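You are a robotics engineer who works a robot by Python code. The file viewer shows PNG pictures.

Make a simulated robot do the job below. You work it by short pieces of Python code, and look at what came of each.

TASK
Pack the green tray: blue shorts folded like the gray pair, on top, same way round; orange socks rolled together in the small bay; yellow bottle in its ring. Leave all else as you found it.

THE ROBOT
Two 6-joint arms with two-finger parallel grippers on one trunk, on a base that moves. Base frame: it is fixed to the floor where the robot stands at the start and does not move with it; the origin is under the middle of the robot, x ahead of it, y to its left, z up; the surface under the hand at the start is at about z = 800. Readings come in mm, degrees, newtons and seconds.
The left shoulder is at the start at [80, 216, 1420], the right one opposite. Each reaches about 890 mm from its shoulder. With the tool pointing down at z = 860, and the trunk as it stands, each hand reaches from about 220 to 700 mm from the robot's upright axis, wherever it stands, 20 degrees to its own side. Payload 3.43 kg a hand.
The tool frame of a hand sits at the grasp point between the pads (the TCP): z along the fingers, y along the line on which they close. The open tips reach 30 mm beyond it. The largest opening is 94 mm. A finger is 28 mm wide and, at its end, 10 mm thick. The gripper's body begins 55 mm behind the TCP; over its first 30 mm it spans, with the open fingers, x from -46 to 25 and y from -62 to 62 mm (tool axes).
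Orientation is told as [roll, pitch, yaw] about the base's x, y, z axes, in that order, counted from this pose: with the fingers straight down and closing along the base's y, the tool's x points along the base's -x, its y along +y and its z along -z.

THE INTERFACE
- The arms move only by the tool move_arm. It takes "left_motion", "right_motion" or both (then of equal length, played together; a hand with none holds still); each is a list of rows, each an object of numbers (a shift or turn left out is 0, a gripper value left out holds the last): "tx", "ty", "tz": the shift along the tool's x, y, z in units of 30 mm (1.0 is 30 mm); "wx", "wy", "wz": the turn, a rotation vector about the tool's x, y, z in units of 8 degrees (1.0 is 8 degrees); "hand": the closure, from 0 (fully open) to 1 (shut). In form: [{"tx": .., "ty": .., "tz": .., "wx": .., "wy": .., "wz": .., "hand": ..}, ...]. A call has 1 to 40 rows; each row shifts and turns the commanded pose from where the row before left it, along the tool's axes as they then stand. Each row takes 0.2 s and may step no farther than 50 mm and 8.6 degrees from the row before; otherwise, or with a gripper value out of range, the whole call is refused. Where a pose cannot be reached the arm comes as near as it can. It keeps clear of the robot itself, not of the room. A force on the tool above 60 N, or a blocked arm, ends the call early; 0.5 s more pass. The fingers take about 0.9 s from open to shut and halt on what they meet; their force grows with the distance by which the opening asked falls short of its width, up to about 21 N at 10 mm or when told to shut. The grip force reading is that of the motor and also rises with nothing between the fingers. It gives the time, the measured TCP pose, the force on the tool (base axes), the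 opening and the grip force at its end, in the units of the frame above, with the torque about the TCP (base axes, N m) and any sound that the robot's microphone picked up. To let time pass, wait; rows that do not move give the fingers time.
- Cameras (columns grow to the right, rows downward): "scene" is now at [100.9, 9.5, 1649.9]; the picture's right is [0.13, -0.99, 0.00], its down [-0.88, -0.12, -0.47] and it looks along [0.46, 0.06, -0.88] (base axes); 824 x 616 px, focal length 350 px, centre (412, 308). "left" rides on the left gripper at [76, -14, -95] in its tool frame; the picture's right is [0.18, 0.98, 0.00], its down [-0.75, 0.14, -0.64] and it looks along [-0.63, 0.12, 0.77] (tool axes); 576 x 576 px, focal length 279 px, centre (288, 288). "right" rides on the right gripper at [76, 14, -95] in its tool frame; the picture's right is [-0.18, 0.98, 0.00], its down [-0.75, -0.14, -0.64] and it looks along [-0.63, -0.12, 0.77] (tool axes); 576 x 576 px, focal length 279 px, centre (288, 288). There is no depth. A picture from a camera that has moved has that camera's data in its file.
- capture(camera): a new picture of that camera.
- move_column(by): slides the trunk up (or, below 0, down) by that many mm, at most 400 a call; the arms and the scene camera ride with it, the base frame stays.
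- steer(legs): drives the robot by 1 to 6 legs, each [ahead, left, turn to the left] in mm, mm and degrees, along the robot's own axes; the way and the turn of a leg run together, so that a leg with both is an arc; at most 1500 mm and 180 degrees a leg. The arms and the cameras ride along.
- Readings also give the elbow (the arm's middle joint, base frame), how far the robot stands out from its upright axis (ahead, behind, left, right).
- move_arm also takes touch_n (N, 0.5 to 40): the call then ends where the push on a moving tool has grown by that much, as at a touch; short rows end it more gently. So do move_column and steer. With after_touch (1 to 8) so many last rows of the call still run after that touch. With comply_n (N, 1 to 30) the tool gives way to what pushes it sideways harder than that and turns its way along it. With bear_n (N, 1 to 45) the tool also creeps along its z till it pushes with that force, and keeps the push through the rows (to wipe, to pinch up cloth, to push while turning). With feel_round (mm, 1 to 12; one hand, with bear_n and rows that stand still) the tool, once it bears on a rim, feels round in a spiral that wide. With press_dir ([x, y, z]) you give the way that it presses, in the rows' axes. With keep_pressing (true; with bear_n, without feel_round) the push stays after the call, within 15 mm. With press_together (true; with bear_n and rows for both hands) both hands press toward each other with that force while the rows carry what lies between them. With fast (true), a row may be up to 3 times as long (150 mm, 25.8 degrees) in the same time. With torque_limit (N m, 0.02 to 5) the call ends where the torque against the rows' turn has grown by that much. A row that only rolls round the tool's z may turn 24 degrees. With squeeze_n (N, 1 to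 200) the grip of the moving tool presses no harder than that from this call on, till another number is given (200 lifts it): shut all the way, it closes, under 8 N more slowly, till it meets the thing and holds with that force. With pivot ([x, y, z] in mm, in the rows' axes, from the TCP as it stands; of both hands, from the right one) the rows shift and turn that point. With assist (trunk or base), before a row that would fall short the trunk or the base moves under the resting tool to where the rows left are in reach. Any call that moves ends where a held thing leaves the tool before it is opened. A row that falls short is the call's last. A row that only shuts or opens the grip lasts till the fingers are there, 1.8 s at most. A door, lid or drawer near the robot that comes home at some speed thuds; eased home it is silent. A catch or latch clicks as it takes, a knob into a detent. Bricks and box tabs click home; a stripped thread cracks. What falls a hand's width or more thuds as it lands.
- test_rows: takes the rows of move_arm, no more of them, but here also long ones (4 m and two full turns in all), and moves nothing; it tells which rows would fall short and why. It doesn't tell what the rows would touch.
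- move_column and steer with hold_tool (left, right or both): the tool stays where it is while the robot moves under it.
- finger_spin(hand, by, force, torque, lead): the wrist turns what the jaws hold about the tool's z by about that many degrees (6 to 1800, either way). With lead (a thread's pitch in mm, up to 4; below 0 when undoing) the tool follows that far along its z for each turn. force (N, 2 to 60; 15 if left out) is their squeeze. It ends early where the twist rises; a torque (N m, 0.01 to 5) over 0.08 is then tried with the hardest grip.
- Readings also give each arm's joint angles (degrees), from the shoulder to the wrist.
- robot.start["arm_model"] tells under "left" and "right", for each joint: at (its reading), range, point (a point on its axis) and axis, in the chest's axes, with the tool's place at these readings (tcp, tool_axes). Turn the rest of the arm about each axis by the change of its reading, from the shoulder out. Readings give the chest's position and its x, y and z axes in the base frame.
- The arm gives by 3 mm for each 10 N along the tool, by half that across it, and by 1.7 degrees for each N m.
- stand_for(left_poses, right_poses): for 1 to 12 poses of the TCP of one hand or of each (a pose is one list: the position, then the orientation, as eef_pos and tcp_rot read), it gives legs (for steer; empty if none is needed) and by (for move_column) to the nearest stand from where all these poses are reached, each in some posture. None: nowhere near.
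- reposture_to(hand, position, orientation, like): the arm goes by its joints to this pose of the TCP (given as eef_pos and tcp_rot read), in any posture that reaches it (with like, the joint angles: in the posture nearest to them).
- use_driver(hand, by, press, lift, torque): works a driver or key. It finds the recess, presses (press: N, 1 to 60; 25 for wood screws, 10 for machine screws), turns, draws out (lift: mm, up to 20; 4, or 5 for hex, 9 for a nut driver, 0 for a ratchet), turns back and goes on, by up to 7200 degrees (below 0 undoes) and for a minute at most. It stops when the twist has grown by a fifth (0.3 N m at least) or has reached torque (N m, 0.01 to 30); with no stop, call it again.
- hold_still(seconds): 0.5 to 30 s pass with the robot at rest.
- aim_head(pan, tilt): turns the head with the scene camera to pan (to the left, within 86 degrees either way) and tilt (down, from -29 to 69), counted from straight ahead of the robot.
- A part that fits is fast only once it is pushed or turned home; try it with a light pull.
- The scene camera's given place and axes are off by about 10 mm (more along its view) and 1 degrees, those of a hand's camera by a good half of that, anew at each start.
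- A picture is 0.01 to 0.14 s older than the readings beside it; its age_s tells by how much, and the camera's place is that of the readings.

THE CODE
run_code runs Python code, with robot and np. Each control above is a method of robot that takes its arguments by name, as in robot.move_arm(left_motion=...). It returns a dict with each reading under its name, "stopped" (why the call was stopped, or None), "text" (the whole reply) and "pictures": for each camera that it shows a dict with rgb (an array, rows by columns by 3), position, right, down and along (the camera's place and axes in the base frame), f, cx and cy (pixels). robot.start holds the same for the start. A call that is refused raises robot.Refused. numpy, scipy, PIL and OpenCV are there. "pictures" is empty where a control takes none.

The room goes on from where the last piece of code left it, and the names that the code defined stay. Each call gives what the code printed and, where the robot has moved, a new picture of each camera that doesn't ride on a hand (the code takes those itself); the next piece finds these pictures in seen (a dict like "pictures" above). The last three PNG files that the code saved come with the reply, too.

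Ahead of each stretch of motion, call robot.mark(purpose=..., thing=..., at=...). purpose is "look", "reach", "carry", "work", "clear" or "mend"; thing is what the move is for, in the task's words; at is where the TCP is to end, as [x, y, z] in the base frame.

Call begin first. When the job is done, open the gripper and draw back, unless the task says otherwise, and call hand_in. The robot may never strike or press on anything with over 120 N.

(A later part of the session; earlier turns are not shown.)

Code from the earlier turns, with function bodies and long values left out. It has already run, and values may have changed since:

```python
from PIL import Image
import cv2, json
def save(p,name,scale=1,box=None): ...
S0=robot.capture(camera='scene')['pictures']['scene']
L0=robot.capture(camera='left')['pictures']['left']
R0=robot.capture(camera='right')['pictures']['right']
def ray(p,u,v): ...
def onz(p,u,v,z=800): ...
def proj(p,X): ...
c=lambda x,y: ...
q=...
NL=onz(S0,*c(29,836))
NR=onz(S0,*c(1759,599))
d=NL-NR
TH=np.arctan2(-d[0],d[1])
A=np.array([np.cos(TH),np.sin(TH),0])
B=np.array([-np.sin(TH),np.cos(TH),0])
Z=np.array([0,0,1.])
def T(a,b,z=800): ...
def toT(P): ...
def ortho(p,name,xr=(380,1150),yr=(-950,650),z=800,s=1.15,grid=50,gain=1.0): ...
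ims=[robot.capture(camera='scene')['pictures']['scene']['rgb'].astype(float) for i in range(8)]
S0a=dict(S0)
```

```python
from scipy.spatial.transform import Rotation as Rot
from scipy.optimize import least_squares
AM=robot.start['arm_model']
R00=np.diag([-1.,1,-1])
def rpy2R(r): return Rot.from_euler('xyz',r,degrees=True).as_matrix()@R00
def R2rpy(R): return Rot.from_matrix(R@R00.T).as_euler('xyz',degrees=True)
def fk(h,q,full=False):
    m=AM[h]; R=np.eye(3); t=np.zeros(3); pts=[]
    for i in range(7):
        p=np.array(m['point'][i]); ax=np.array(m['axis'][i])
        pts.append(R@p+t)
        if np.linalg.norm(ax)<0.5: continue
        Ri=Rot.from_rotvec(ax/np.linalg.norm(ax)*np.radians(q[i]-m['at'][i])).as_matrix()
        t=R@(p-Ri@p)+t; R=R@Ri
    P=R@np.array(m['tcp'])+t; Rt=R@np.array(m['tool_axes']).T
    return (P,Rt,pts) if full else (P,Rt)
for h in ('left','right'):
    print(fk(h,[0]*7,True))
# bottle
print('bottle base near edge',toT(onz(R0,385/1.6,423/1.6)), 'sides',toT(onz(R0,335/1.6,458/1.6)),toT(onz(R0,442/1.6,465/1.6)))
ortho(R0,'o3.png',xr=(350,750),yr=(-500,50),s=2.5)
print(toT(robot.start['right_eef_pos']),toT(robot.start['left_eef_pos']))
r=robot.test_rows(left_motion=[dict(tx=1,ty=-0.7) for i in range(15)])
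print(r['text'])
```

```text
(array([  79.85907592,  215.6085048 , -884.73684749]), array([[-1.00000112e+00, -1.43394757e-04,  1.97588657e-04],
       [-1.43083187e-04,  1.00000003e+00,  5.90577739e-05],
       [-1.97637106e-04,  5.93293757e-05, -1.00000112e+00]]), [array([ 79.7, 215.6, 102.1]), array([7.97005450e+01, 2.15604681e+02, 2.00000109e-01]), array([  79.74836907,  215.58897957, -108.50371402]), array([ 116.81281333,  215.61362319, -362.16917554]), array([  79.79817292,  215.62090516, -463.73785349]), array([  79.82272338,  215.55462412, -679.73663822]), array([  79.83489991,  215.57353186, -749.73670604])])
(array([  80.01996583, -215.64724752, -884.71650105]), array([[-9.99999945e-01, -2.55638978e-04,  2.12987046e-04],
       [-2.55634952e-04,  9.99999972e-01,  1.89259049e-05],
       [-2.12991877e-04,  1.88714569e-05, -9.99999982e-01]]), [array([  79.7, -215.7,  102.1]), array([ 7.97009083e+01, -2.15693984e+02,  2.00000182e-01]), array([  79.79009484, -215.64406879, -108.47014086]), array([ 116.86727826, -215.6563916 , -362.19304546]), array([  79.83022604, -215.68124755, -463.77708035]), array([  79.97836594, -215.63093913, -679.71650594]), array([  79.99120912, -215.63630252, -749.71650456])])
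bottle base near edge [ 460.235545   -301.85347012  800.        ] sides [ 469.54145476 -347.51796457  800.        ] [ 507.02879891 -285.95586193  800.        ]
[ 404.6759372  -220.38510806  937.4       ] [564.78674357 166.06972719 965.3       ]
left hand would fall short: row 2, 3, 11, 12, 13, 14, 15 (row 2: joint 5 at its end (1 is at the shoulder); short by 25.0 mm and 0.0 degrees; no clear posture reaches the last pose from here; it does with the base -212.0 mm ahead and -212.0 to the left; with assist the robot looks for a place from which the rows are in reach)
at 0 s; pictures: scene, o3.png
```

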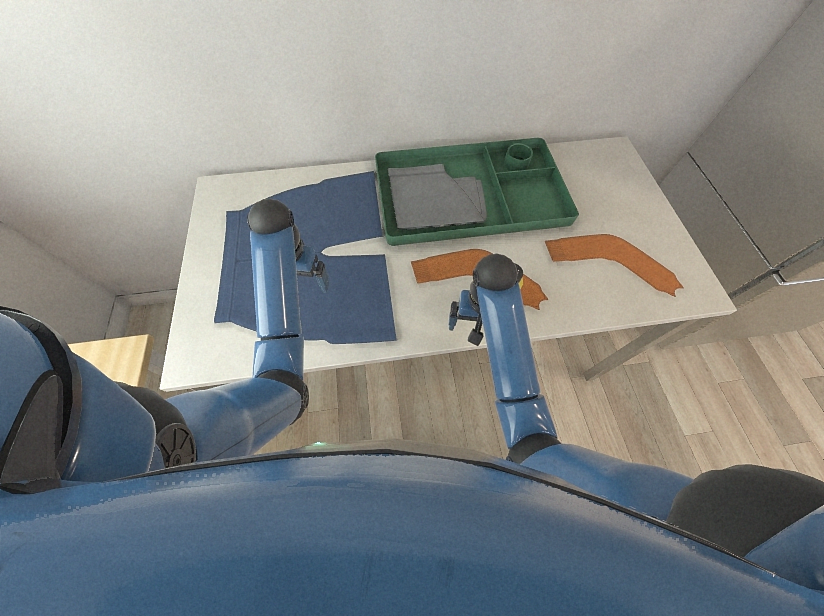

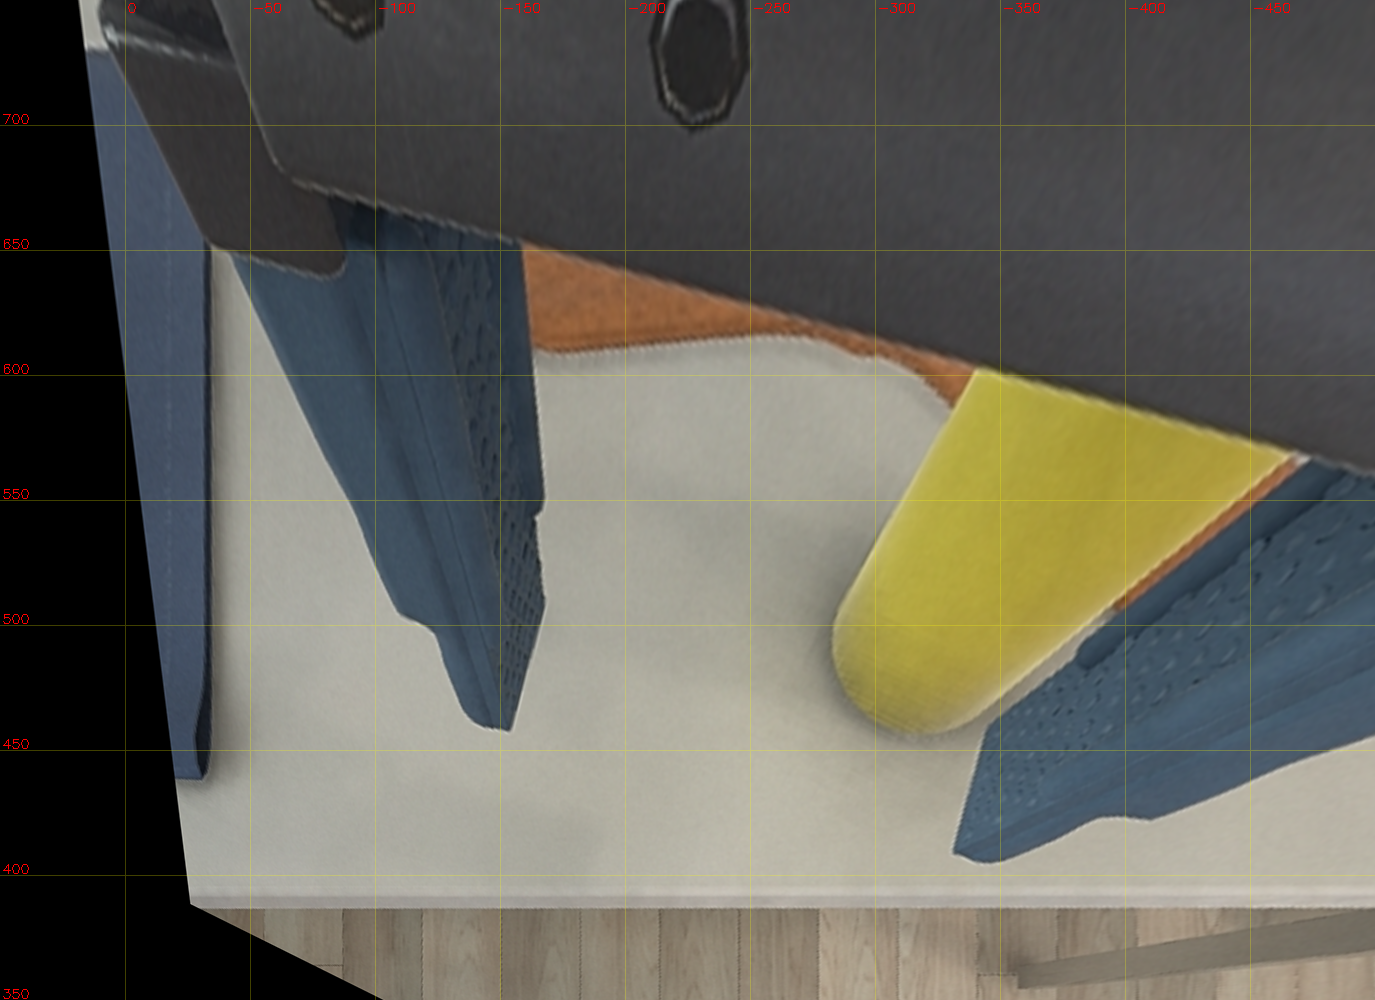

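```python
ST=dict(robot.start)
def upd(r):
    for k,v in r.items():
        if k not in('pictures',): ST[k]=v
    return r
def pose(h): return np.array(ST[h+'_eef_pos'],float),rpy2R(ST[h+'_tcp_rot'])
def rowof(P0,R0,P1,R1,hand=None):
    t=R0.T@(P1-P0)/30; w=Rot.from_matrix(R0.T@R1).as_rotvec(degrees=True)/8
    d=dict(tx=float(t[0]),ty=float(t[1]),tz=float(t[2]),wx=float(w[0]),wy=float(w[1]),wz=float(w[2]))
    if hand is not None: d['hand']=float(np.clip(hand,0,1))
    return d
def rows_from(P0,R0,poses):
    out=[]
    for p in poses:
        out.append(rowof(P0,R0,p[0],p[1],p[2] if len(p)>2 else None)); P0,R0=p[0],p[1]
    return out
def Rzy(z,y):
    z=np.array(z,float);z/=np.linalg.norm(z);y=np.array(y,float);y-=z*(y@z);y/=np.linalg.norm(y)
    return np.stack([np.cross(y,z),y,z],1)
P0,R0_=pose('left')
for z in (700,800,900,1000,1100):
    R1=Rzy([-0.3,-1,-0.5],[0,0,1])
    ps=[(np.array([450,0,z+0.]),R1)]+[(np.array([x,0,z+0.]),R1) for x in range(300,-40,-20)]
    r=robot.test_rows(left_motion=rows_from(P0,R0_,ps))
    print(z,r['text'])
print(r.keys())
```

```text
700 left hand would fall short: row 1, 2, 11, 12, 13, 14, 15, 16, 17, 18 (row 1: joint 5 at its end (1 is at the shoulder); short by 378.0 mm and 152.0 degrees; no clear posture reaches the last pose from here; it does with the base -200.0 mm ahead and 0.0 to the left and the trunk moved by -150.0; with assist the robot looks for a place from which the rows are in reach)
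800 left hand would fall short: row 1, 2, 3, 4, 5, 6, 7, 8, 9, 10, 11, 12, 13, 14, 15, 16, 17, 18 (row 1: joint 5 at its end (1 is at the shoulder); short by 340.0 mm and 157.0 degrees; no clear posture reaches the last pose from here; it does with the base -200.0 mm ahead and 0.0 to the left; with assist the robot looks for a place from which the rows are in reach)
900 left hand would fall short: row 1, 2, 3, 4, 5, 6, 7, 8, 9, 10, 11, 12, 13, 14, 15, 16, 17, 18 (row 1: joint 5 at its end (1 is at the shoulder); short by 313.0 mm and 161.0 degrees; no clear posture reaches the last pose from here; it does with the base -200.0 mm ahead and 0.0 to the left; with assist the robot looks for a place from which the rows are in reach)
1000 left hand would fall short: row 1, 2, 3, 4, 5, 6, 7, 8, 9, 10, 11, 12, 13, 14, 15, 16, 17, 18 (row 1: joint 5 at its end (1 is at the shoulder); short by 312.0 mm and 162.0 degrees; no clear posture reaches the last pose from here; it does with the base -200.0 mm ahead and 0.0 to the left; with assist the robot looks for a place from which the rows are in reach)
1100 left hand would fall short: row 1, 2, 3, 4, 5, 6, 7, 8, 9, 10, 11, 12, 13, 14, 15, 16, 17, 18 (row 1: joint 5 at its end (1 is at the shoulder); short by 339.0 mm and 163.0 degrees; no clear posture reaches the last pose from here; it does with the base -200.0 mm ahead and 0.0 to the left; with assist the robot looks for a place from which the rows are in reach)
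dict_keys(['stopped', 'text', 'left hand would fall short', 'pictures'])
at 0 s; pictures: scene
```

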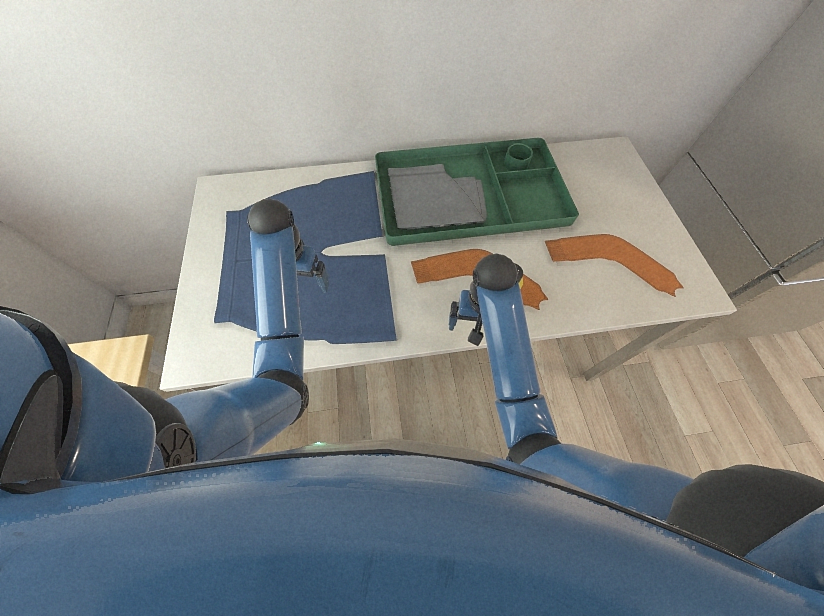

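```python
def Rz(a): a=np.radians(a); return np.array([[np.cos(a),-np.sin(a),0],[np.sin(a),np.cos(a),0],[0,0,1]])
def Ry(a): a=np.radians(a); return np.array([[np.cos(a),0,np.sin(a)],[0,1,0],[-np.sin(a),0,np.cos(a)]])
def Rx(a): a=np.radians(a); return np.array([[1,0,0],[0,np.cos(a),-np.sin(a)],[0,np.sin(a),np.cos(a)]])
U=np.array([37.07,0,-362.3]);F=np.array([-37.07,0,-317.55]);LT=205.
LIM=np.array(AM['left']['range'])
def chest(st=None):
    # st=(x,y,heading,z) in base frame
    if st is None: return np.array(ST['chest position'],float),np.array(ST['chest axes'],float).T
    return np.array([st[0],st[1],st[3]],float),Rz(st[2])
def stT(a,b,hd,z): p=T(a,b); return (p[0],p[1],hd+np.degrees(TH),z)
def FK(h,q,st=None):
    s=1 if h=='left' else -1; C,RC=chest(st)
    S=np.array([79.7,215.65*s,0]); R1=Rz(s*q[0])@Ry(-q[1]); E=S+R1@U; R2=R1@Ry(-q[3]); W=E+R2@F
    R=R2@Rz(s*q[4])@Ry(-q[5])@Rz(s*q[6])@R00; P=W+R[:,2]*LT
    return C+RC@P,RC@R,C+RC@E,C+RC@W
def wrap(a): return (a+180)%360-180
def IKall(h,P,R,st=None):
    s=1 if h=='left' else -1; C,RC=chest(st)
    P=RC.T@(P-C);R=RC.T@R; W=P-R[:,2]*LT-np.array([79.7,215.65*s,0])
    d=np.linalg.norm(W); lu,lf=np.linalg.norm(U),np.linalg.norm(F)
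    cb=(d*d-lu*lu-lf*lf)/(2*lu*lf)
    if abs(cb)>1: return []
    au=np.degrees(np.arctan2(U[0],-U[2]));af=np.degrees(np.arctan2(F[0],-F[2]))
    q4=np.degrees(np.arccos(cb))+au-af
    V=U+Ry(-q4)@F; av=np.degrees(np.arctan2(V[0],-V[2]))
    out=[]
    for back in (0,1):
        yaw=np.degrees(np.arctan2(W[1],W[0])); r=np.hypot(W[0],W[1])
        if back: yaw=wrap(yaw+180); r=-r
        q2=np.degrees(np.arctan2(r,-W[2]))-av
        M=(Rz(yaw)@Ry(-q2-q4)).T@R@R00.T
        b=np.degrees(np.arccos(np.clip(M[2,2],-1,1))); a=np.degrees(np.arctan2(M[1,2],M[0,2])); c_=np.degrees(np.arctan2(M[2,1],-M[2,0]))
        for (a1,b1,c1) in ((a,b,c_),(wrap(a+180),-b,wrap(c_+180))):
            out.append(np.array([s*yaw,q2,0,q4,s*a1,-b1,s*c1]))
    return out
def margin(q):
    m=np.minimum(q-LIM[:,0],LIM[:,1]-q); m[2]=999; return m.min()
def IK(h,P,R,st=None,like=None):
    so=IKall(h,P,R,st)
    if not so: return None
    if like is None: like=np.array(ST[h+'_joint angles'])
    return min(so,key=lambda q:np.abs(q-like).sum()+(0 if margin(q)>0 else 60))
for h in ('left','right'):
    print(FK(h,ST[h+'_joint angles']),IK(h,*pose(h)))
def jpath(h,q0,q1,n,st=None): return [FK(h,q0+(q1-q0)*t,st)[:2] for t in np.linspace(0,1,n+1)[1:]]
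q0=np.array(ST['left_joint angles'])
for z in (650,750,850,950,1050,1150):
    R1=Rzy([-0.2,-1,-0.6],[1,0,0])
    for R1 in (Rzy([-0.2,-1,-0.6],[1,0,0]),Rzy([-0.2,-1,-0.6],[-1,0,0])):
        print(z,[ (None if (q:=IK('left',np.array([x,0,z+0.]),R1)) is None else q.round().tolist()) for x in (300,100)])
```

```text
(array([497.25781104, 314.40706057, 965.27653142]), array([[-1.00000000e+00, -4.87491544e-18, -2.00000000e-04],
       [ 4.88385780e-18,  1.00000000e+00,  3.65875095e-17],
       [ 2.00000000e-04,  4.47127577e-17, -1.00000000e+00]]), array([ 199.65101231,  244.05050697, 1077.17478834]), array([ 497.29881104,  314.40706057, 1170.27653142])) [ 1.32526131e+01  1.39261363e+01  0.00000000e+00  9.96676895e+01
  2.78592131e-02 -1.13485333e+02 -1.32414864e+01]
(array([ 449.10311564, -101.26363446,  937.51720865]), array([[-1.00000000e+00, -2.47635125e-17, -2.00000000e-04],
       [-3.07619813e-17,  1.00000000e+00, -8.60565908e-17],
       [ 2.00000000e-04, -7.17079688e-17, -1.00000000e+00]]), array([ 153.10585872, -192.89791364, 1063.92522134]), array([ 449.14411564, -101.26363446, 1142.51720865])) [-1.71651119e+01  6.34121006e+00  0.00000000e+00  1.04526928e+02
 -3.61905210e-03 -1.10857189e+02  1.71638227e+01]
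650 [None, [-38.0, -11.0, 0.0, 36.0, -80.0, 52.0, 35.0]]
650 [None, [-38.0, -11.0, 0.0, 36.0, 100.0, -52.0, 35.0]]
750 [[-9.0, -4.0, 0.0, 62.0, 63.0, -76.0, -114.0], [-38.0, -30.0, 0.0, 80.0, 80.0, -52.0, -114.0]]
750 [[-9.0, -4.0, 0.0, 62.0, 63.0, -76.0, 66.0], [-38.0, -30.0, 0.0, 80.0, 80.0, -52.0, 66.0]]
850 [[-9.0, -13.0, 0.0, 90.0, 60.0, -85.0, -96.0], [-38.0, -40.0, 0.0, 106.0, 69.0, -56.0, -95.0]]
850 [[-9.0, -13.0, 0.0, 90.0, 60.0, -85.0, 84.0], [-38.0, -40.0, 0.0, 106.0, 69.0, -56.0, 85.0]]
950 [[-9.0, -16.0, 0.0, 111.0, 60.0, -94.0, -80.0], [-38.0, -47.0, 0.0, 127.0, 61.0, -62.0, -79.0]]
950 [[-9.0, -16.0, 0.0, 111.0, 60.0, -94.0, 100.0], [-38.0, -47.0, 0.0, 127.0, 61.0, -62.0, 101.0]]
1050 [[-9.0, -13.0, 0.0, 127.0, 62.0, -103.0, -64.0], [-38.0, -49.0, 0.0, 146.0, 55.0, -71.0, -64.0]]
1050 [[-9.0, -13.0, 0.0, 127.0, 62.0, -103.0, 116.0], [-38.0, -49.0, 0.0, 146.0, 55.0, -71.0, 116.0]]
1150 [[-9.0, -5.0, 0.0, 140.0, 68.0, -112.0, -44.0], [-38.0, -45.0, 0.0, 163.0, 51.0, -84.0, -47.0]]
1150 [[-9.0, -5.0, 0.0, 140.0, 68.0, -112.0, 136.0], [-38.0, -45.0, 0.0, 163.0, 51.0, -84.0, 133.0]]
at 0 s; pictures: none, as the robot has not moved
```

```python
P0,R0_=pose('left')
for z in (680,760,850,950,1050):
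    R1=Rzy([-0.5,-0.8,-0.7],[0,-0.7,0.8]) if 0 else Rzy([-0.5,-0.8,-0.7],[-1,0.6,0])
    xs=list(range(240,-80,-15))
    q1=IK('left',np.array([xs[0],0,z+0.]),R1)
    if q1 is None: print(z,'none');continue
    ps=jpath('left',q0,q1,10)+[(np.array([x,0,z+0.]),R1) for x in xs[1:]]
    ms=[(lambda q:None if q is None else int(margin(q)))(IK('left',p[0],p[1],like=q1)) for p in ps[9:]]
    r=robot.test_rows(left_motion=rows_from(P0,R0_,ps))
    print(z,ms,r['text'])
print(dict(zip(range(10,40),xs)))
```

```text
680 [33, 37, 41, 43, 44, 45, 46, 48, 49, 51, 50, 48, 47, 46, 43, 33, 22, 11, 30, 29, 29, 28] left hand would fall short: row 16, 17, 18, 19, 20, 21, 22, 23, 24, 25, 26, 27, 28, 29, 30, 31 (row 16: the arm would meet the robot's body; short by 8.0 mm and 0.0 degrees; no clear posture reaches the last pose from here; it does with the base 0.0 mm ahead and -200.0 to the left; with assist the robot looks for a place from which the rows are in reach)
760 [29, 30, 31, 32, 33, 35, 37, 39, 41, 41, 39, 38, 36, 35, 34, 33, 22, 11, 0, 16, 16, 15] left hand would fall short: row 16, 17, 18, 19, 20, 21, 22, 23, 24, 25, 26, 27, 28, 29, 30, 31 (row 16: the arm would meet the robot's body; short by 11.0 mm and 0.0 degrees; no clear posture reaches the last pose from here; it does with the base 0.0 mm ahead and -200.0 to the left; with assist the robot looks for a place from which the rows are in reach)
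850 [18, 19, 20, 22, 23, 25, 27, 30, 32, 34, 32, 30, 29, 27, 26, 25, 22, 11, 0, 5, 4, 3] left hand would fall short: row 16, 17, 18, 19, 20, 21, 22, 23, 24, 25, 26, 27, 28, 29, 30, 31 (row 16: the arm would meet the robot's body; short by 10.0 mm and 0.0 degrees; no clear posture reaches the last pose from here; it does with the base 0.0 mm ahead and -200.0 to the left; with assist the robot looks for a place from which the rows are in reach)
950 [7, 9, 10, 11, 13, 15, 17, 20, 21, 20, 19, 18, 18, 17, 17, 16, 16, 11, 0, -6, -7, -8] left hand would fall short: row 16, 17, 18, 19, 20, 21, 22, 23, 24, 25, 26, 27, 28, 29, 30, 31 (row 16: the arm would meet the robot's body; short by 11.0 mm and 0.0 degrees; no clear posture reaches the last pose from here; it does with the base -300.0 mm ahead and 0.0 to the left; with assist the robot looks for a place from which the rows are in reach)
1050 [-2, -1, 0, 1, 2, 4, 6, 5, 3, 2, 1, 0, 0, 0, -1, -1, -1, -1, -1, -9, -18, -20] left hand would fall short: row 7, 8, 9, 10, 11, 12, 16, 17, 18, 19, 20, 21, 22, 23, 24, 25, 26, 27, 28, 29, 30, 31 (row 7: joint 5 at its end (1 is at the shoulder); short by 44.0 mm and 9.0 degrees; no clear posture reaches the last pose from here; with assist the robot looks for a place from which the rows are in reach)
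{10: 240, 11: 225, 12: 210, 13: 195, 14: 180, 15: 165, 16: 150, 17: 135, 18: 120, 19: 105, 20: 90, 21: 75, 22: 60, 23: 45, 24: 30, 25: 15, 26: 0, 27: -15, 28: -30, 29: -45, 30: -60, 31: -75}
at 0 s; pictures: scene
```

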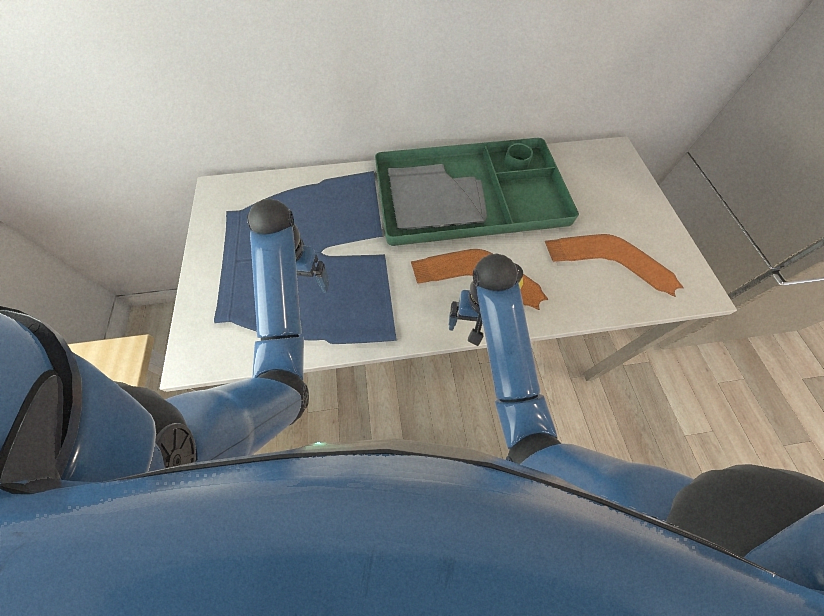

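```python
print('right leg foot',toT(onz(S0,586,379,0)).round(),toT(onz(S0,583,373,0)).round())
print('R0 leg foot',toT(onz(R0,191/1.6,315/1.6,0)).round(),toT(onz(R0,200/1.6,328/1.6,0)).round())
for z in (450,600,750): print('wood',z,toT(onz(S0,150,335,z)).round(),toT(onz(S0,139,385,z)).round())
for z in (200,300,400): print('base',z,[onz(S0,u,v,z).round() for u,v in ((292,451),(320,443),(400,440),(450,446),(500,456))])
save(S0a,'s.png',4,(250,340,700,480))
save(S0a,'s2.png',5,(40,260,240,440))
P0,R0_=pose('left')
for z in (1080,1130,1180,1230):
  for R1 in (Rzy([-0.3,-1,0.0],[-1,0.3,0]),Rzy([0,-1,0.0],[-1,0.,0])):
    xs=list(range(285,90,-15))
    q1=IK('left',np.array([xs[0],0,z+0.]),R1)
    if q1 is None: print(z,'none');continue
    ps=jpath('left',q0,q1,10)+[(np.array([x,0,z+0.]),R1) for x in xs[1:]]
    ms=[(lambda q:None if q is None else int(margin(q)))(IK('left',p[0],p[1],like=q1)) for p in ps[9:]]
    r=robot.test_rows(left_motion=rows_from(P0,R0_,ps))
    print(z,ms,r['text'][:170])
print(dict(zip(range(10,40),xs)))
```

```text
right leg foot [ 459. -916.    0.] [ 489. -913.    0.]
R0 leg foot [ 422. -942.    0.] [ 454. -948.    0.]
wood 450 [753. 871. 450.] [563. 871. 450.]
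wood 600 [671. 760. 600.] [505. 760. 600.]
wood 750 [590. 649. 750.] [447. 649. 750.]
base 200 [array([181., 486., 200.]), array([223., 387., 200.]), array([275.,  80., 200.]), array([ 279., -115.,  200.]), array([ 269., -308.,  200.])]
base 300 [array([175., 453., 300.]), array([215., 361., 300.]), array([263.,  75., 300.]), array([ 267., -107.,  300.]), array([ 257., -286.,  300.])]
base 400 [array([170., 420., 400.]), array([206., 335., 400.]), array([251.,  70., 400.]), array([255., -98., 400.]), array([ 246., -264.,  400.])]
1080 [12, 12, 13, 13, 13, 14, 14, 15, 15, 16, 17, 16, 15] left hand would fall short: row 19, 20, 21, 22 (row 19: the arm would meet the robot's body; short by 8.0 mm and 0.0 degrees; no clear posture reaches the last pose from 
1080 [25, 23, 22, 20, 19, 18, 17, 16, 15, 15, 14, 13, 10] left hand would fall short: row 19, 20, 21, 22 (row 19: the arm would meet the robot's body; short by 7.0 mm and 0.0 degrees; no clear posture reaches the last pose from 
1130 [13, 13, 13, 13, 14, 14, 13, 11, 10, 9, 8, 7, 6] left hand would fall short: row 19, 20, 21, 22 (row 19: the arm would meet the robot's body; short by 8.0 mm and 0.0 degrees; no clear posture reaches the last pose from 
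1130 [16, 15, 13, 12, 10, 9, 8, 7, 6, 5, 5, 4, 4] left hand would fall short: row 19, 20, 21, 22 (row 19: the arm would meet the robot's body; short by 7.0 mm and 0.0 degrees; no clear posture reaches the last pose from 
1180 [14, 14, 12, 10, 8, 7, 5, 3, 2, 1, 0, -1, -2] left hand would fall short: row 19, 20, 21, 22 (row 19: the arm would meet the robot's body; short by 8.0 mm and 0.0 degrees; the last pose is in reach with the trunk mov
1180 [9, 7, 5, 3, 2, 1, 0, -1, -2, -3, -3, -4, -4] left hand would fall short: row 17, 18, 19, 20, 21, 22 (row 17: joint 3 at its end (1 is at the shoulder); short by 16.0 mm and 0.0 degrees; no clear posture reaches the 
1230 [10, 8, 6, 4, 2, 0, -1, -3, -5, -6, -8, -9, -10] left hand would fall short: row 16, 17, 18, 19, 20, 21, 22 (row 16: joint 3 at its end (1 is at the shoulder); short by 15.0 mm and 0.0 degrees; the last pose is in reach
1230 [2, 0, -1, -3, -5, -6, -8, -9, -10, -11, -12, -13, -13] left hand would fall short: row 12, 13, 14, 15, 16, 17, 18, 19, 20, 21, 22 (row 12: joint 3 at its end (1 is at the shoulder); short by 15.0 mm and 0.0 degrees; no clear 
{10: 285, 11: 270, 12: 255, 13: 240, 14: 225, 15: 210, 16: 195, 17: 180, 18: 165, 19: 150, 20: 135, 21: 120, 22: 105}
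at 0 s; pictures: scene, s.png, s2.png
```

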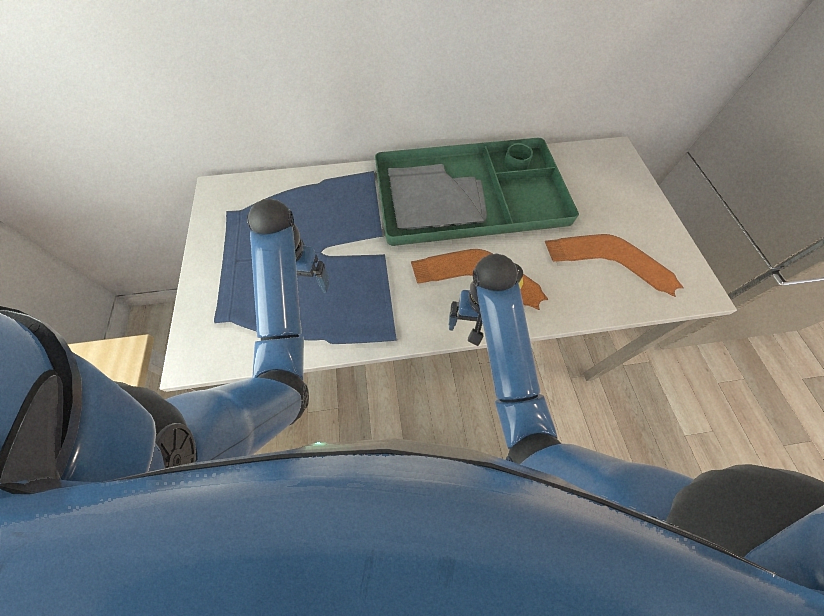

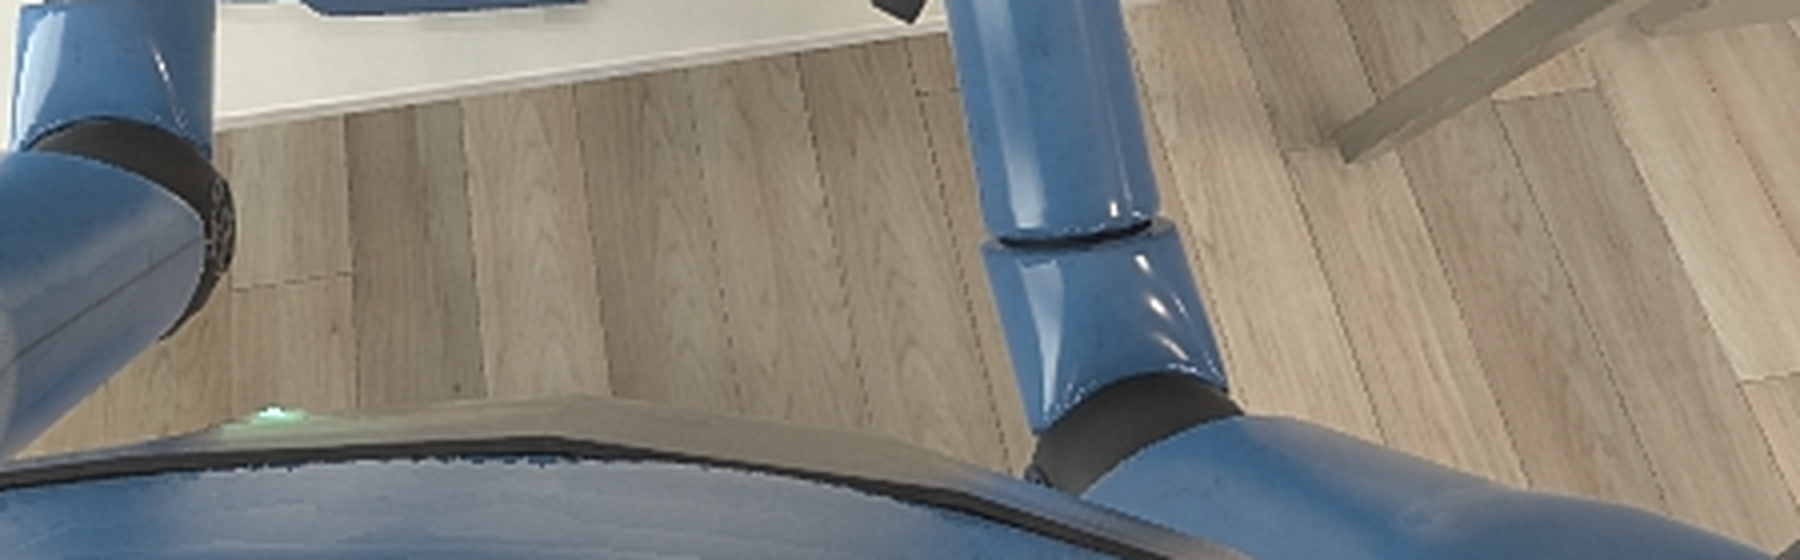

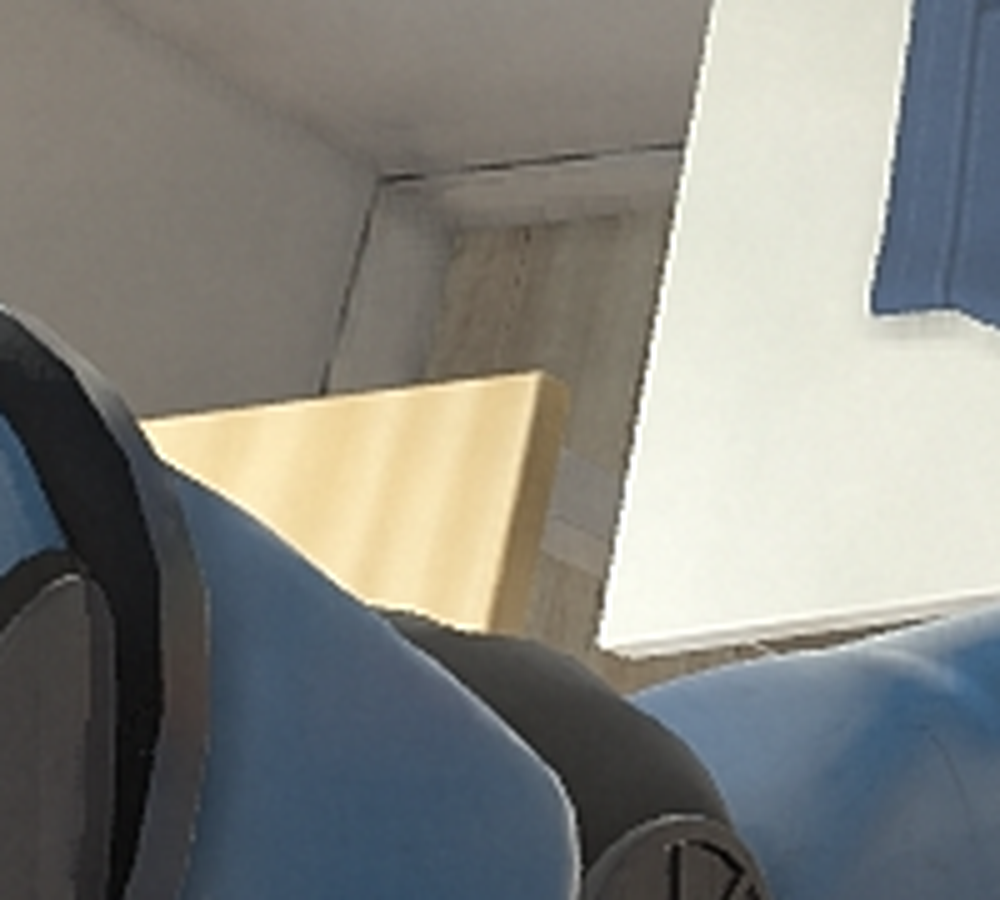

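```python
THd=np.degrees(TH)
RT=Rz(THd)
def ori(yaw=0,fwd=0,side=0,az=0):
    """table-frame tool orientation: yaw about vertical, then tilted 'fwd' toward direction az (deg from +a), 'side' toward +b"""
    return RT@Rx(side)@Rz(az)@Ry(-fwd)@Rz(-az)@Rz(yaw)@R00
def tcp(a,b,z,R): # TCP for tip centre at (a,b,z)
    return T(a,b,z)-R[:,2]*30
def chk(h,P,R,st,like=None,lab=''):
    q=IK(h,P,R,st,like)
    if q is None: print(lab,h,'unreachable'); return None
    _,_,E,W=FK(h,q,st); print(lab,h,q.round().astype(int).tolist(),'m',round(margin(q)),'elbow',toT(E).round()); return q
S1=stT(80,120,15,1420);S2=stT(255,120,15,1420);S3=stT(255,120,15,1220)
for lab,st,r,l,f in [('pinch',S1,(450,-10,800),(570,427,800),4),('hover',S1,(450,-10,900),(570,427,900),4),('top1',S1,(665,-10,1070),(670,427,960),10),('top2',S2,(840,-10,1070),(845,427,960),10),
   ('135',S2,(940,-10,1000),(880,427,925),15),('135',S3,(940,-10,1000),(880,427,925),15),('end',S3,(1040,-10,815),(930,427,815),10),('end',S3,(1040,-10,815),(930,427,815),5)]:
    R=ori(90,f);chk('right',tcp(*r,R),R,st,lab=lab)
    R=ori(-90,f);chk('left',tcp(*l,R),R,st,lab=lab)
for f in (0,10,20):
    R=ori(0,f);chk('right',tcp(1025,165,805,R),R,S3,lab='p2');chk('left',tcp(785,165,805,R),R,S3,lab='p2')
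```

```text
pinch right [0, -20, 0, 111, -1, -87, -75] m 28 elbow [ 126.  -90. 1067.]
pinch left [-5, 17, 0, 70, 1, -84, -100] m 31 elbow [ 243.  373. 1085.]
hover right [0, -19, 0, 128, -1, -105, -76] m 10 elbow [ 132.  -89. 1066.]
hover left [-5, 17, 0, 88, 1, -102, -100] m 13 elbow [ 242.  373. 1085.]
top1 right [7, 22, 0, 114, -2, -126, -83] m -11 elbow [ 380.  -44. 1097.]
top1 left [-7, 31, 0, 76, 1, -98, -98] m 17 elbow [ 319.  381. 1130.]
top2 right [7, 22, 0, 114, -2, -126, -83] m -11 elbow [ 555.  -44. 1097.]
top2 left [-7, 31, 0, 76, 1, -98, -98] m 17 elbow [ 494.  381. 1130.]
135 right [8, 27, 0, 91, -2, -103, -84] m 12 elbow [ 582.  -45. 1113.]
135 left [-7, 33, 0, 66, 2, -84, -98] m 31 elbow [ 503.  382. 1137.]
135 right [8, 45, 0, 100, -2, -130, -85] m -15 elbow [667. -35. 989.]
135 left [-7, 44, 0, 85, 2, -114, -97] m 1 elbow [550. 388. 983.]
end right [10, 49, 0, 55, -1, -93, -85] m 22 elbow [ 683.  -40. 1009.]
end left [-8, 50, 0, 53, 1, -93, -97] m 22 elbow [ 574.  387. 1013.]
end right [10, 54, 0, 45, 0, -94, -85] m 21 elbow [ 701.  -39. 1037.]
end left [-8, 55, 0, 43, 1, -93, -97] m 22 elbow [ 592.  388. 1043.]
p2 right unreachable
p2 left [-35, 35, 0, 80, 0, -114, 20] m 1 elbow [499. 269. 943.]
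p2 right [-6, 56, 0, 39, -4, -85, 21] m 30 elbow [ 687.   49. 1047.]
p2 left [-36, 28, 0, 90, -4, -109, 20] m 6 elbow [467. 274. 919.]
p2 right [-8, 46, 0, 57, -8, -84, 22] m 31 elbow [651.  42. 994.]
p2 left [-38, 22, 0, 98, -8, -101, 20] m 14 elbow [435. 281. 899.]
at 0 s; pictures: none, as the robot has not moved
```

```python
from scipy.interpolate import CubicSpline, PchipInterpolator
from scipy.spatial.transform import Slerp, RotationSpline
def gap2hand(g): return 1-g/94.
def dense(h,wps,start=None,N=400):
    """wps: list of (P,R[,hand]); returns fn of u in [0,len(wps)]"""
    P0,R0=start if start is not None else pose(h)
    Ps=[P0]+[np.asarray(w[0],float) for w in wps]; Rs=[R0]+[w[1] for w in wps]
    return Ps,Rs
HAND={'left':0.0,'right':0.0}
def plan(paths,v=36,w=7.0,n=None,ease=True,starts=None,smooth=True):
    """paths: {hand:[(P,R,hand|None),...]} same number of waypoints; returns {hand:[(P,R,hand)]}"""
    K=len(next(iter(paths.values()))); D={}
    seg=np.zeros(K)
    for h,wps in paths.items():
        Ps,Rs=dense(h,wps,None if starts is None else starts[h]); hs=[HAND[h]]
        for x in wps: hs.append(x[2] if len(x)>2 and x[2] is not None else hs[-1])
        D[h]=(np.array(Ps),Rot.from_matrix(np.array(Rs)),np.array(hs))
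        for i in range(K):
            seg[i]=max(seg[i],np.linalg.norm(Ps[i+1]-Ps[i])/v,np.degrees(Rot.from_matrix(Rs[i].T@Rs[i+1]).magnitude())/w,abs(hs[i+1]-hs[i])*4,0.3)
    u=np.r_[0,np.cumsum(seg)]
    n0=n or max(2,int(np.ceil(u[-1]+(1.5 if ease else 0))))
    for n in range(n0,n0+30):
        if ease:
            vel=np.minimum(1,np.minimum(np.arange(n)+1.0,n-np.arange(n))/2.5)
        else: vel=np.ones(n)
        s=np.cumsum(vel)/vel.sum()*u[-1]; s[-1]=u[-1]
        out={};ok=True
        for h,(Ps,Rs,hs) in D.items():
            Pi=PchipInterpolator(u,Ps)(s) if (smooth and K>1) else np.stack([np.interp(s,u,Ps[:,k]) for k in range(3)],1)
            Ri=Slerp(u,Rs)(s); hi=np.interp(s,u,hs)
            Pa=np.vstack([Ps[:1],Pi]); Ra=Rot.concatenate([Rs[:1],Ri])
            if np.linalg.norm(np.diff(Pa,axis=0),axis=1).max()>49 or np.degrees((Ra[:-1].inv()*Ra[1:]).magnitude()).max()>8.5: ok=False
            out[h]=[(Pi[i],Ri[i].as_matrix(),hi[i]) for i in range(n)]
        if ok: return out
    raise RuntimeError('no fit')
def check(pl,st=None,verbose=True):
    good=True
    for h,ps in pl.items():
        q=np.array(ST[h+'_joint angles']);mm=999;ez=9999;jump=0;bad=[]
        for i,p in enumerate(ps):
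            q2=IK(h,p[0],p[1],st,q)
            if q2 is None: bad.append(i);continue
            if i>0 or st is None: jump=max(jump,np.abs(q2-q).max())
            q=q2
            if margin(q)<0: bad.append(i)
            mm=min(mm,margin(q)); E=toT(FK(h,q,st)[2]); ez=min(ez,E[2])
        if verbose or bad: print(h,'rows',len(ps),'margin',round(mm,1),'min elbow z',round(ez),'max dq',round(jump),'bad',bad,'q end',q.round().astype(int).tolist())
        good&=not bad
    return good
def status(r=None):
    x,y,hd=ST['robot x, y, heading']
    print('t',ST['t'],'stop',ST.get('stopped'),'| robot',toT([x,y,0])[:2].round(),round(hd-THd,1),'chest z',ST['chest position'][2])
    for h in ('left','right'):
        P,R=pose(h); print(' ',h,'tip',toT(P+30*R[:,2]).round(1),'z',(RT.T@R[:,2]).round(2),'y',(RT.T@R[:,1]).round(2),'gap',ST[h+'_finger_gap'],'gf',ST[h+'_grasp_force'],'F',ST[h+'_force'],'q',np.round(ST[h+'_joint angles']).astype(int).tolist())
def run(pl,tail=0,force=False,**kw):
    if not check(pl) and not force: raise RuntimeError('plan infeasible')
    rows={h:rows_from(*pose(h),ps) for h,ps in pl.items()}
    for h in rows: rows[h]+= [dict(hand=rows[h][-1]['hand'])]*tail
    n=len(next(iter(rows.values())))
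    for i in range(0,n,40):
        r=upd(robot.move_arm(**{h+'_motion':rows[h][i:i+40] for h in rows},**kw))
        if r['stopped']: break
    for h in pl: HAND[h]=float(pl[h][-1][2])
    extra=[l for l in r['text'].split('\n') if not any(l.startswith(k) for k in ('t:','left_','right_','trunk travel','robot x','stands out','chest','head pan'))]
    if extra: print('\n'.join(extra))
    status(); return r
def go(left=None,right=None,v=36,w=7.0,n=None,ease=True,smooth=True,**kw):
    paths={h:p for h,p in (('left',left),('right',right)) if p is not None}
    return run(plan(paths,v,w,n,ease,smooth=smooth),**kw)
def leg_to(a,b,hd):
    x,y,h0=ST['robot x, y, heading']; p=T(a,b); d=Rz(-h0)@np.array([p[0]-x,p[1]-y,0]); th=wrap(hd+THd-h0); t=np.radians(th)
    if abs(t)>1e-3:
        M=np.array([[np.sin(t),-(1-np.cos(t))],[1-np.cos(t),np.sin(t)]])/t; d=np.linalg.solve(M,d[:2])
    return [float(d[0]),float(d[1]),float(th)]
def rel(P,R,st):
    """pose now such that after driving to st it is (P,R)"""
    C1,R1=chest(st); C0,R0=chest(); M=R0@R1.T
    return C0+M@(P-C1),M@R
def cap(cam,n=1):
    ps=[robot.capture(camera=cam)['pictures'][cam] for i in range(n)]
    p=dict(ps[-1]); p['rgb']=np.mean([x['rgb'] for x in ps],0).astype(np.uint8); return p
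Rr=ori(90,4);Rl=ori(-90,4)
pr=rel(tcp(440,-10,900,Rr),Rr,S1);pl_=rel(tcp(560,427,900,Rl),Rl,S1)
print(toT(pr[0]),toT(pl_[0]))
robot.mark(purpose='reach',thing='blue shorts',at=tcp(440,-10,900,Rr).tolist())
g=gap2hand(50)
go(left=[(*pl_,g)],right=[(*pr,g)])
leg=leg_to(80,120,15);print(leg)
r=upd(robot.steer(legs=[leg]));status();print(r['text'])
L1=cap('left');R1=cap('right');S1p=cap('scene',4)
ortho(S1p,'o.png',xr=(350,1200),yr=(-1000,620))
save(L1,'l.png',1.6);save(R1,'r.png',1.6)
```

```text
[ 240.77339174 -295.14113363  929.86450842] [567.94167779  18.43487406 929.81870542]
left rows 17 margin 1.8 min elbow z 1076 max dq 6 bad [] q end [-5, 16, 0, 90, 1, -102, -100]
right rows 17 margin 3.8 min elbow z 1056 max dq 7 bad [] q end [0, -21, 0, 129, -1, -105, -75]
left joints allow a turn about the tool's z of: [70.0, -270.0]
right joints allow a turn about the tool's z of: [240.0, -90.0]
t 3.9 stop None | robot [-2.  0.] -16.0 chest z 1420.0
  left tip [569.6  17.4 900. ] z [ 0.06 -0.04 -1.  ] y [ 0.86 -0.51  0.07] gap 50.2 gf 0.1 F [-0.5, -0.4, 1.1] q [-5, 16, 0, 90, 1, -102, -100]
  right tip [ 242.  -296.2  900.3] z [ 0.06 -0.03 -1.  ] y [-0.86  0.51 -0.07] gap 50.2 gf 0.0 F [-0.3, -0.4, 0.2] q [0, -21, 0, 130, -1, -105, -75]
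[81.53223929204113, 122.13455535466412, 30.960330560132803]
t 6.3 stop None | robot [ 78. 120.] 15.0 chest z 1420.0
  left tip [560.4 429.  899.3] z [ 0.07 -0.   -1.  ] y [1.   0.   0.07] gap 50.2 gf 0.1 F [-0.4, -1.7, 0.6] q [-5, 16, 0, 90, 1, -102, -100]
  right tip [440.7  -8.3 900.1] z [ 0.07 -0.   -1.  ] y [-1.    0.   -0.07] gap 50.2 gf 0.0 F [1.0, 0.1, 0.3] q [0, -21, 0, 129, -1, -105, -75]
t: 6.3
left_eef_pos: [419.9, 565.3, 929.2]
left_tcp_rot: [3.9, -0.1, -74.1]
left_force: [-0.4, -1.7, 0.6]
left_ft_torque: [0.24, 0.0, 0.11]
left_finger_gap: 50.2
left_grasp_force: 0.1
left_joint angles: [-4.9, 15.7, 0.0, 90.5, 0.8, -102.4, -99.9]
left_elbow: [123.0, 423.0, 1081.0]
right_eef_pos: [424.2, 111.9, 930.0]
right_tcp_rot: [-3.9, 0.1, 105.7]
right_force: [1.0, 0.1, 0.3]
right_ft_torque: [0.05, 0.35, 0.08]
right_finger_gap: 50.2
right_grasp_force: 0.0
right_joint angles: [-0.3, -20.8, 0.0, 129.4, -1.1, -104.9, -74.9]
right_elbow: [143.0, -55.0, 1068.0]
trunk travel left (down, up): [-752.0, 88.0]
robot x, y, heading: [42.0, 136.5, 30.9]
stands out: [590.0, 410.0, 340.0, 330.0]
chest position: [44.4, 139.6, 1420.0]
chest axes: [[0.8584, 0.5131, -0.0004], [-0.5131, 0.8584, -0.0011], [-0.0002, 0.0011, 1.0]]
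head pan, tilt: [7.6, 62.2]
at 6 s; pictures: scene, o.png, l.png, r.png
```

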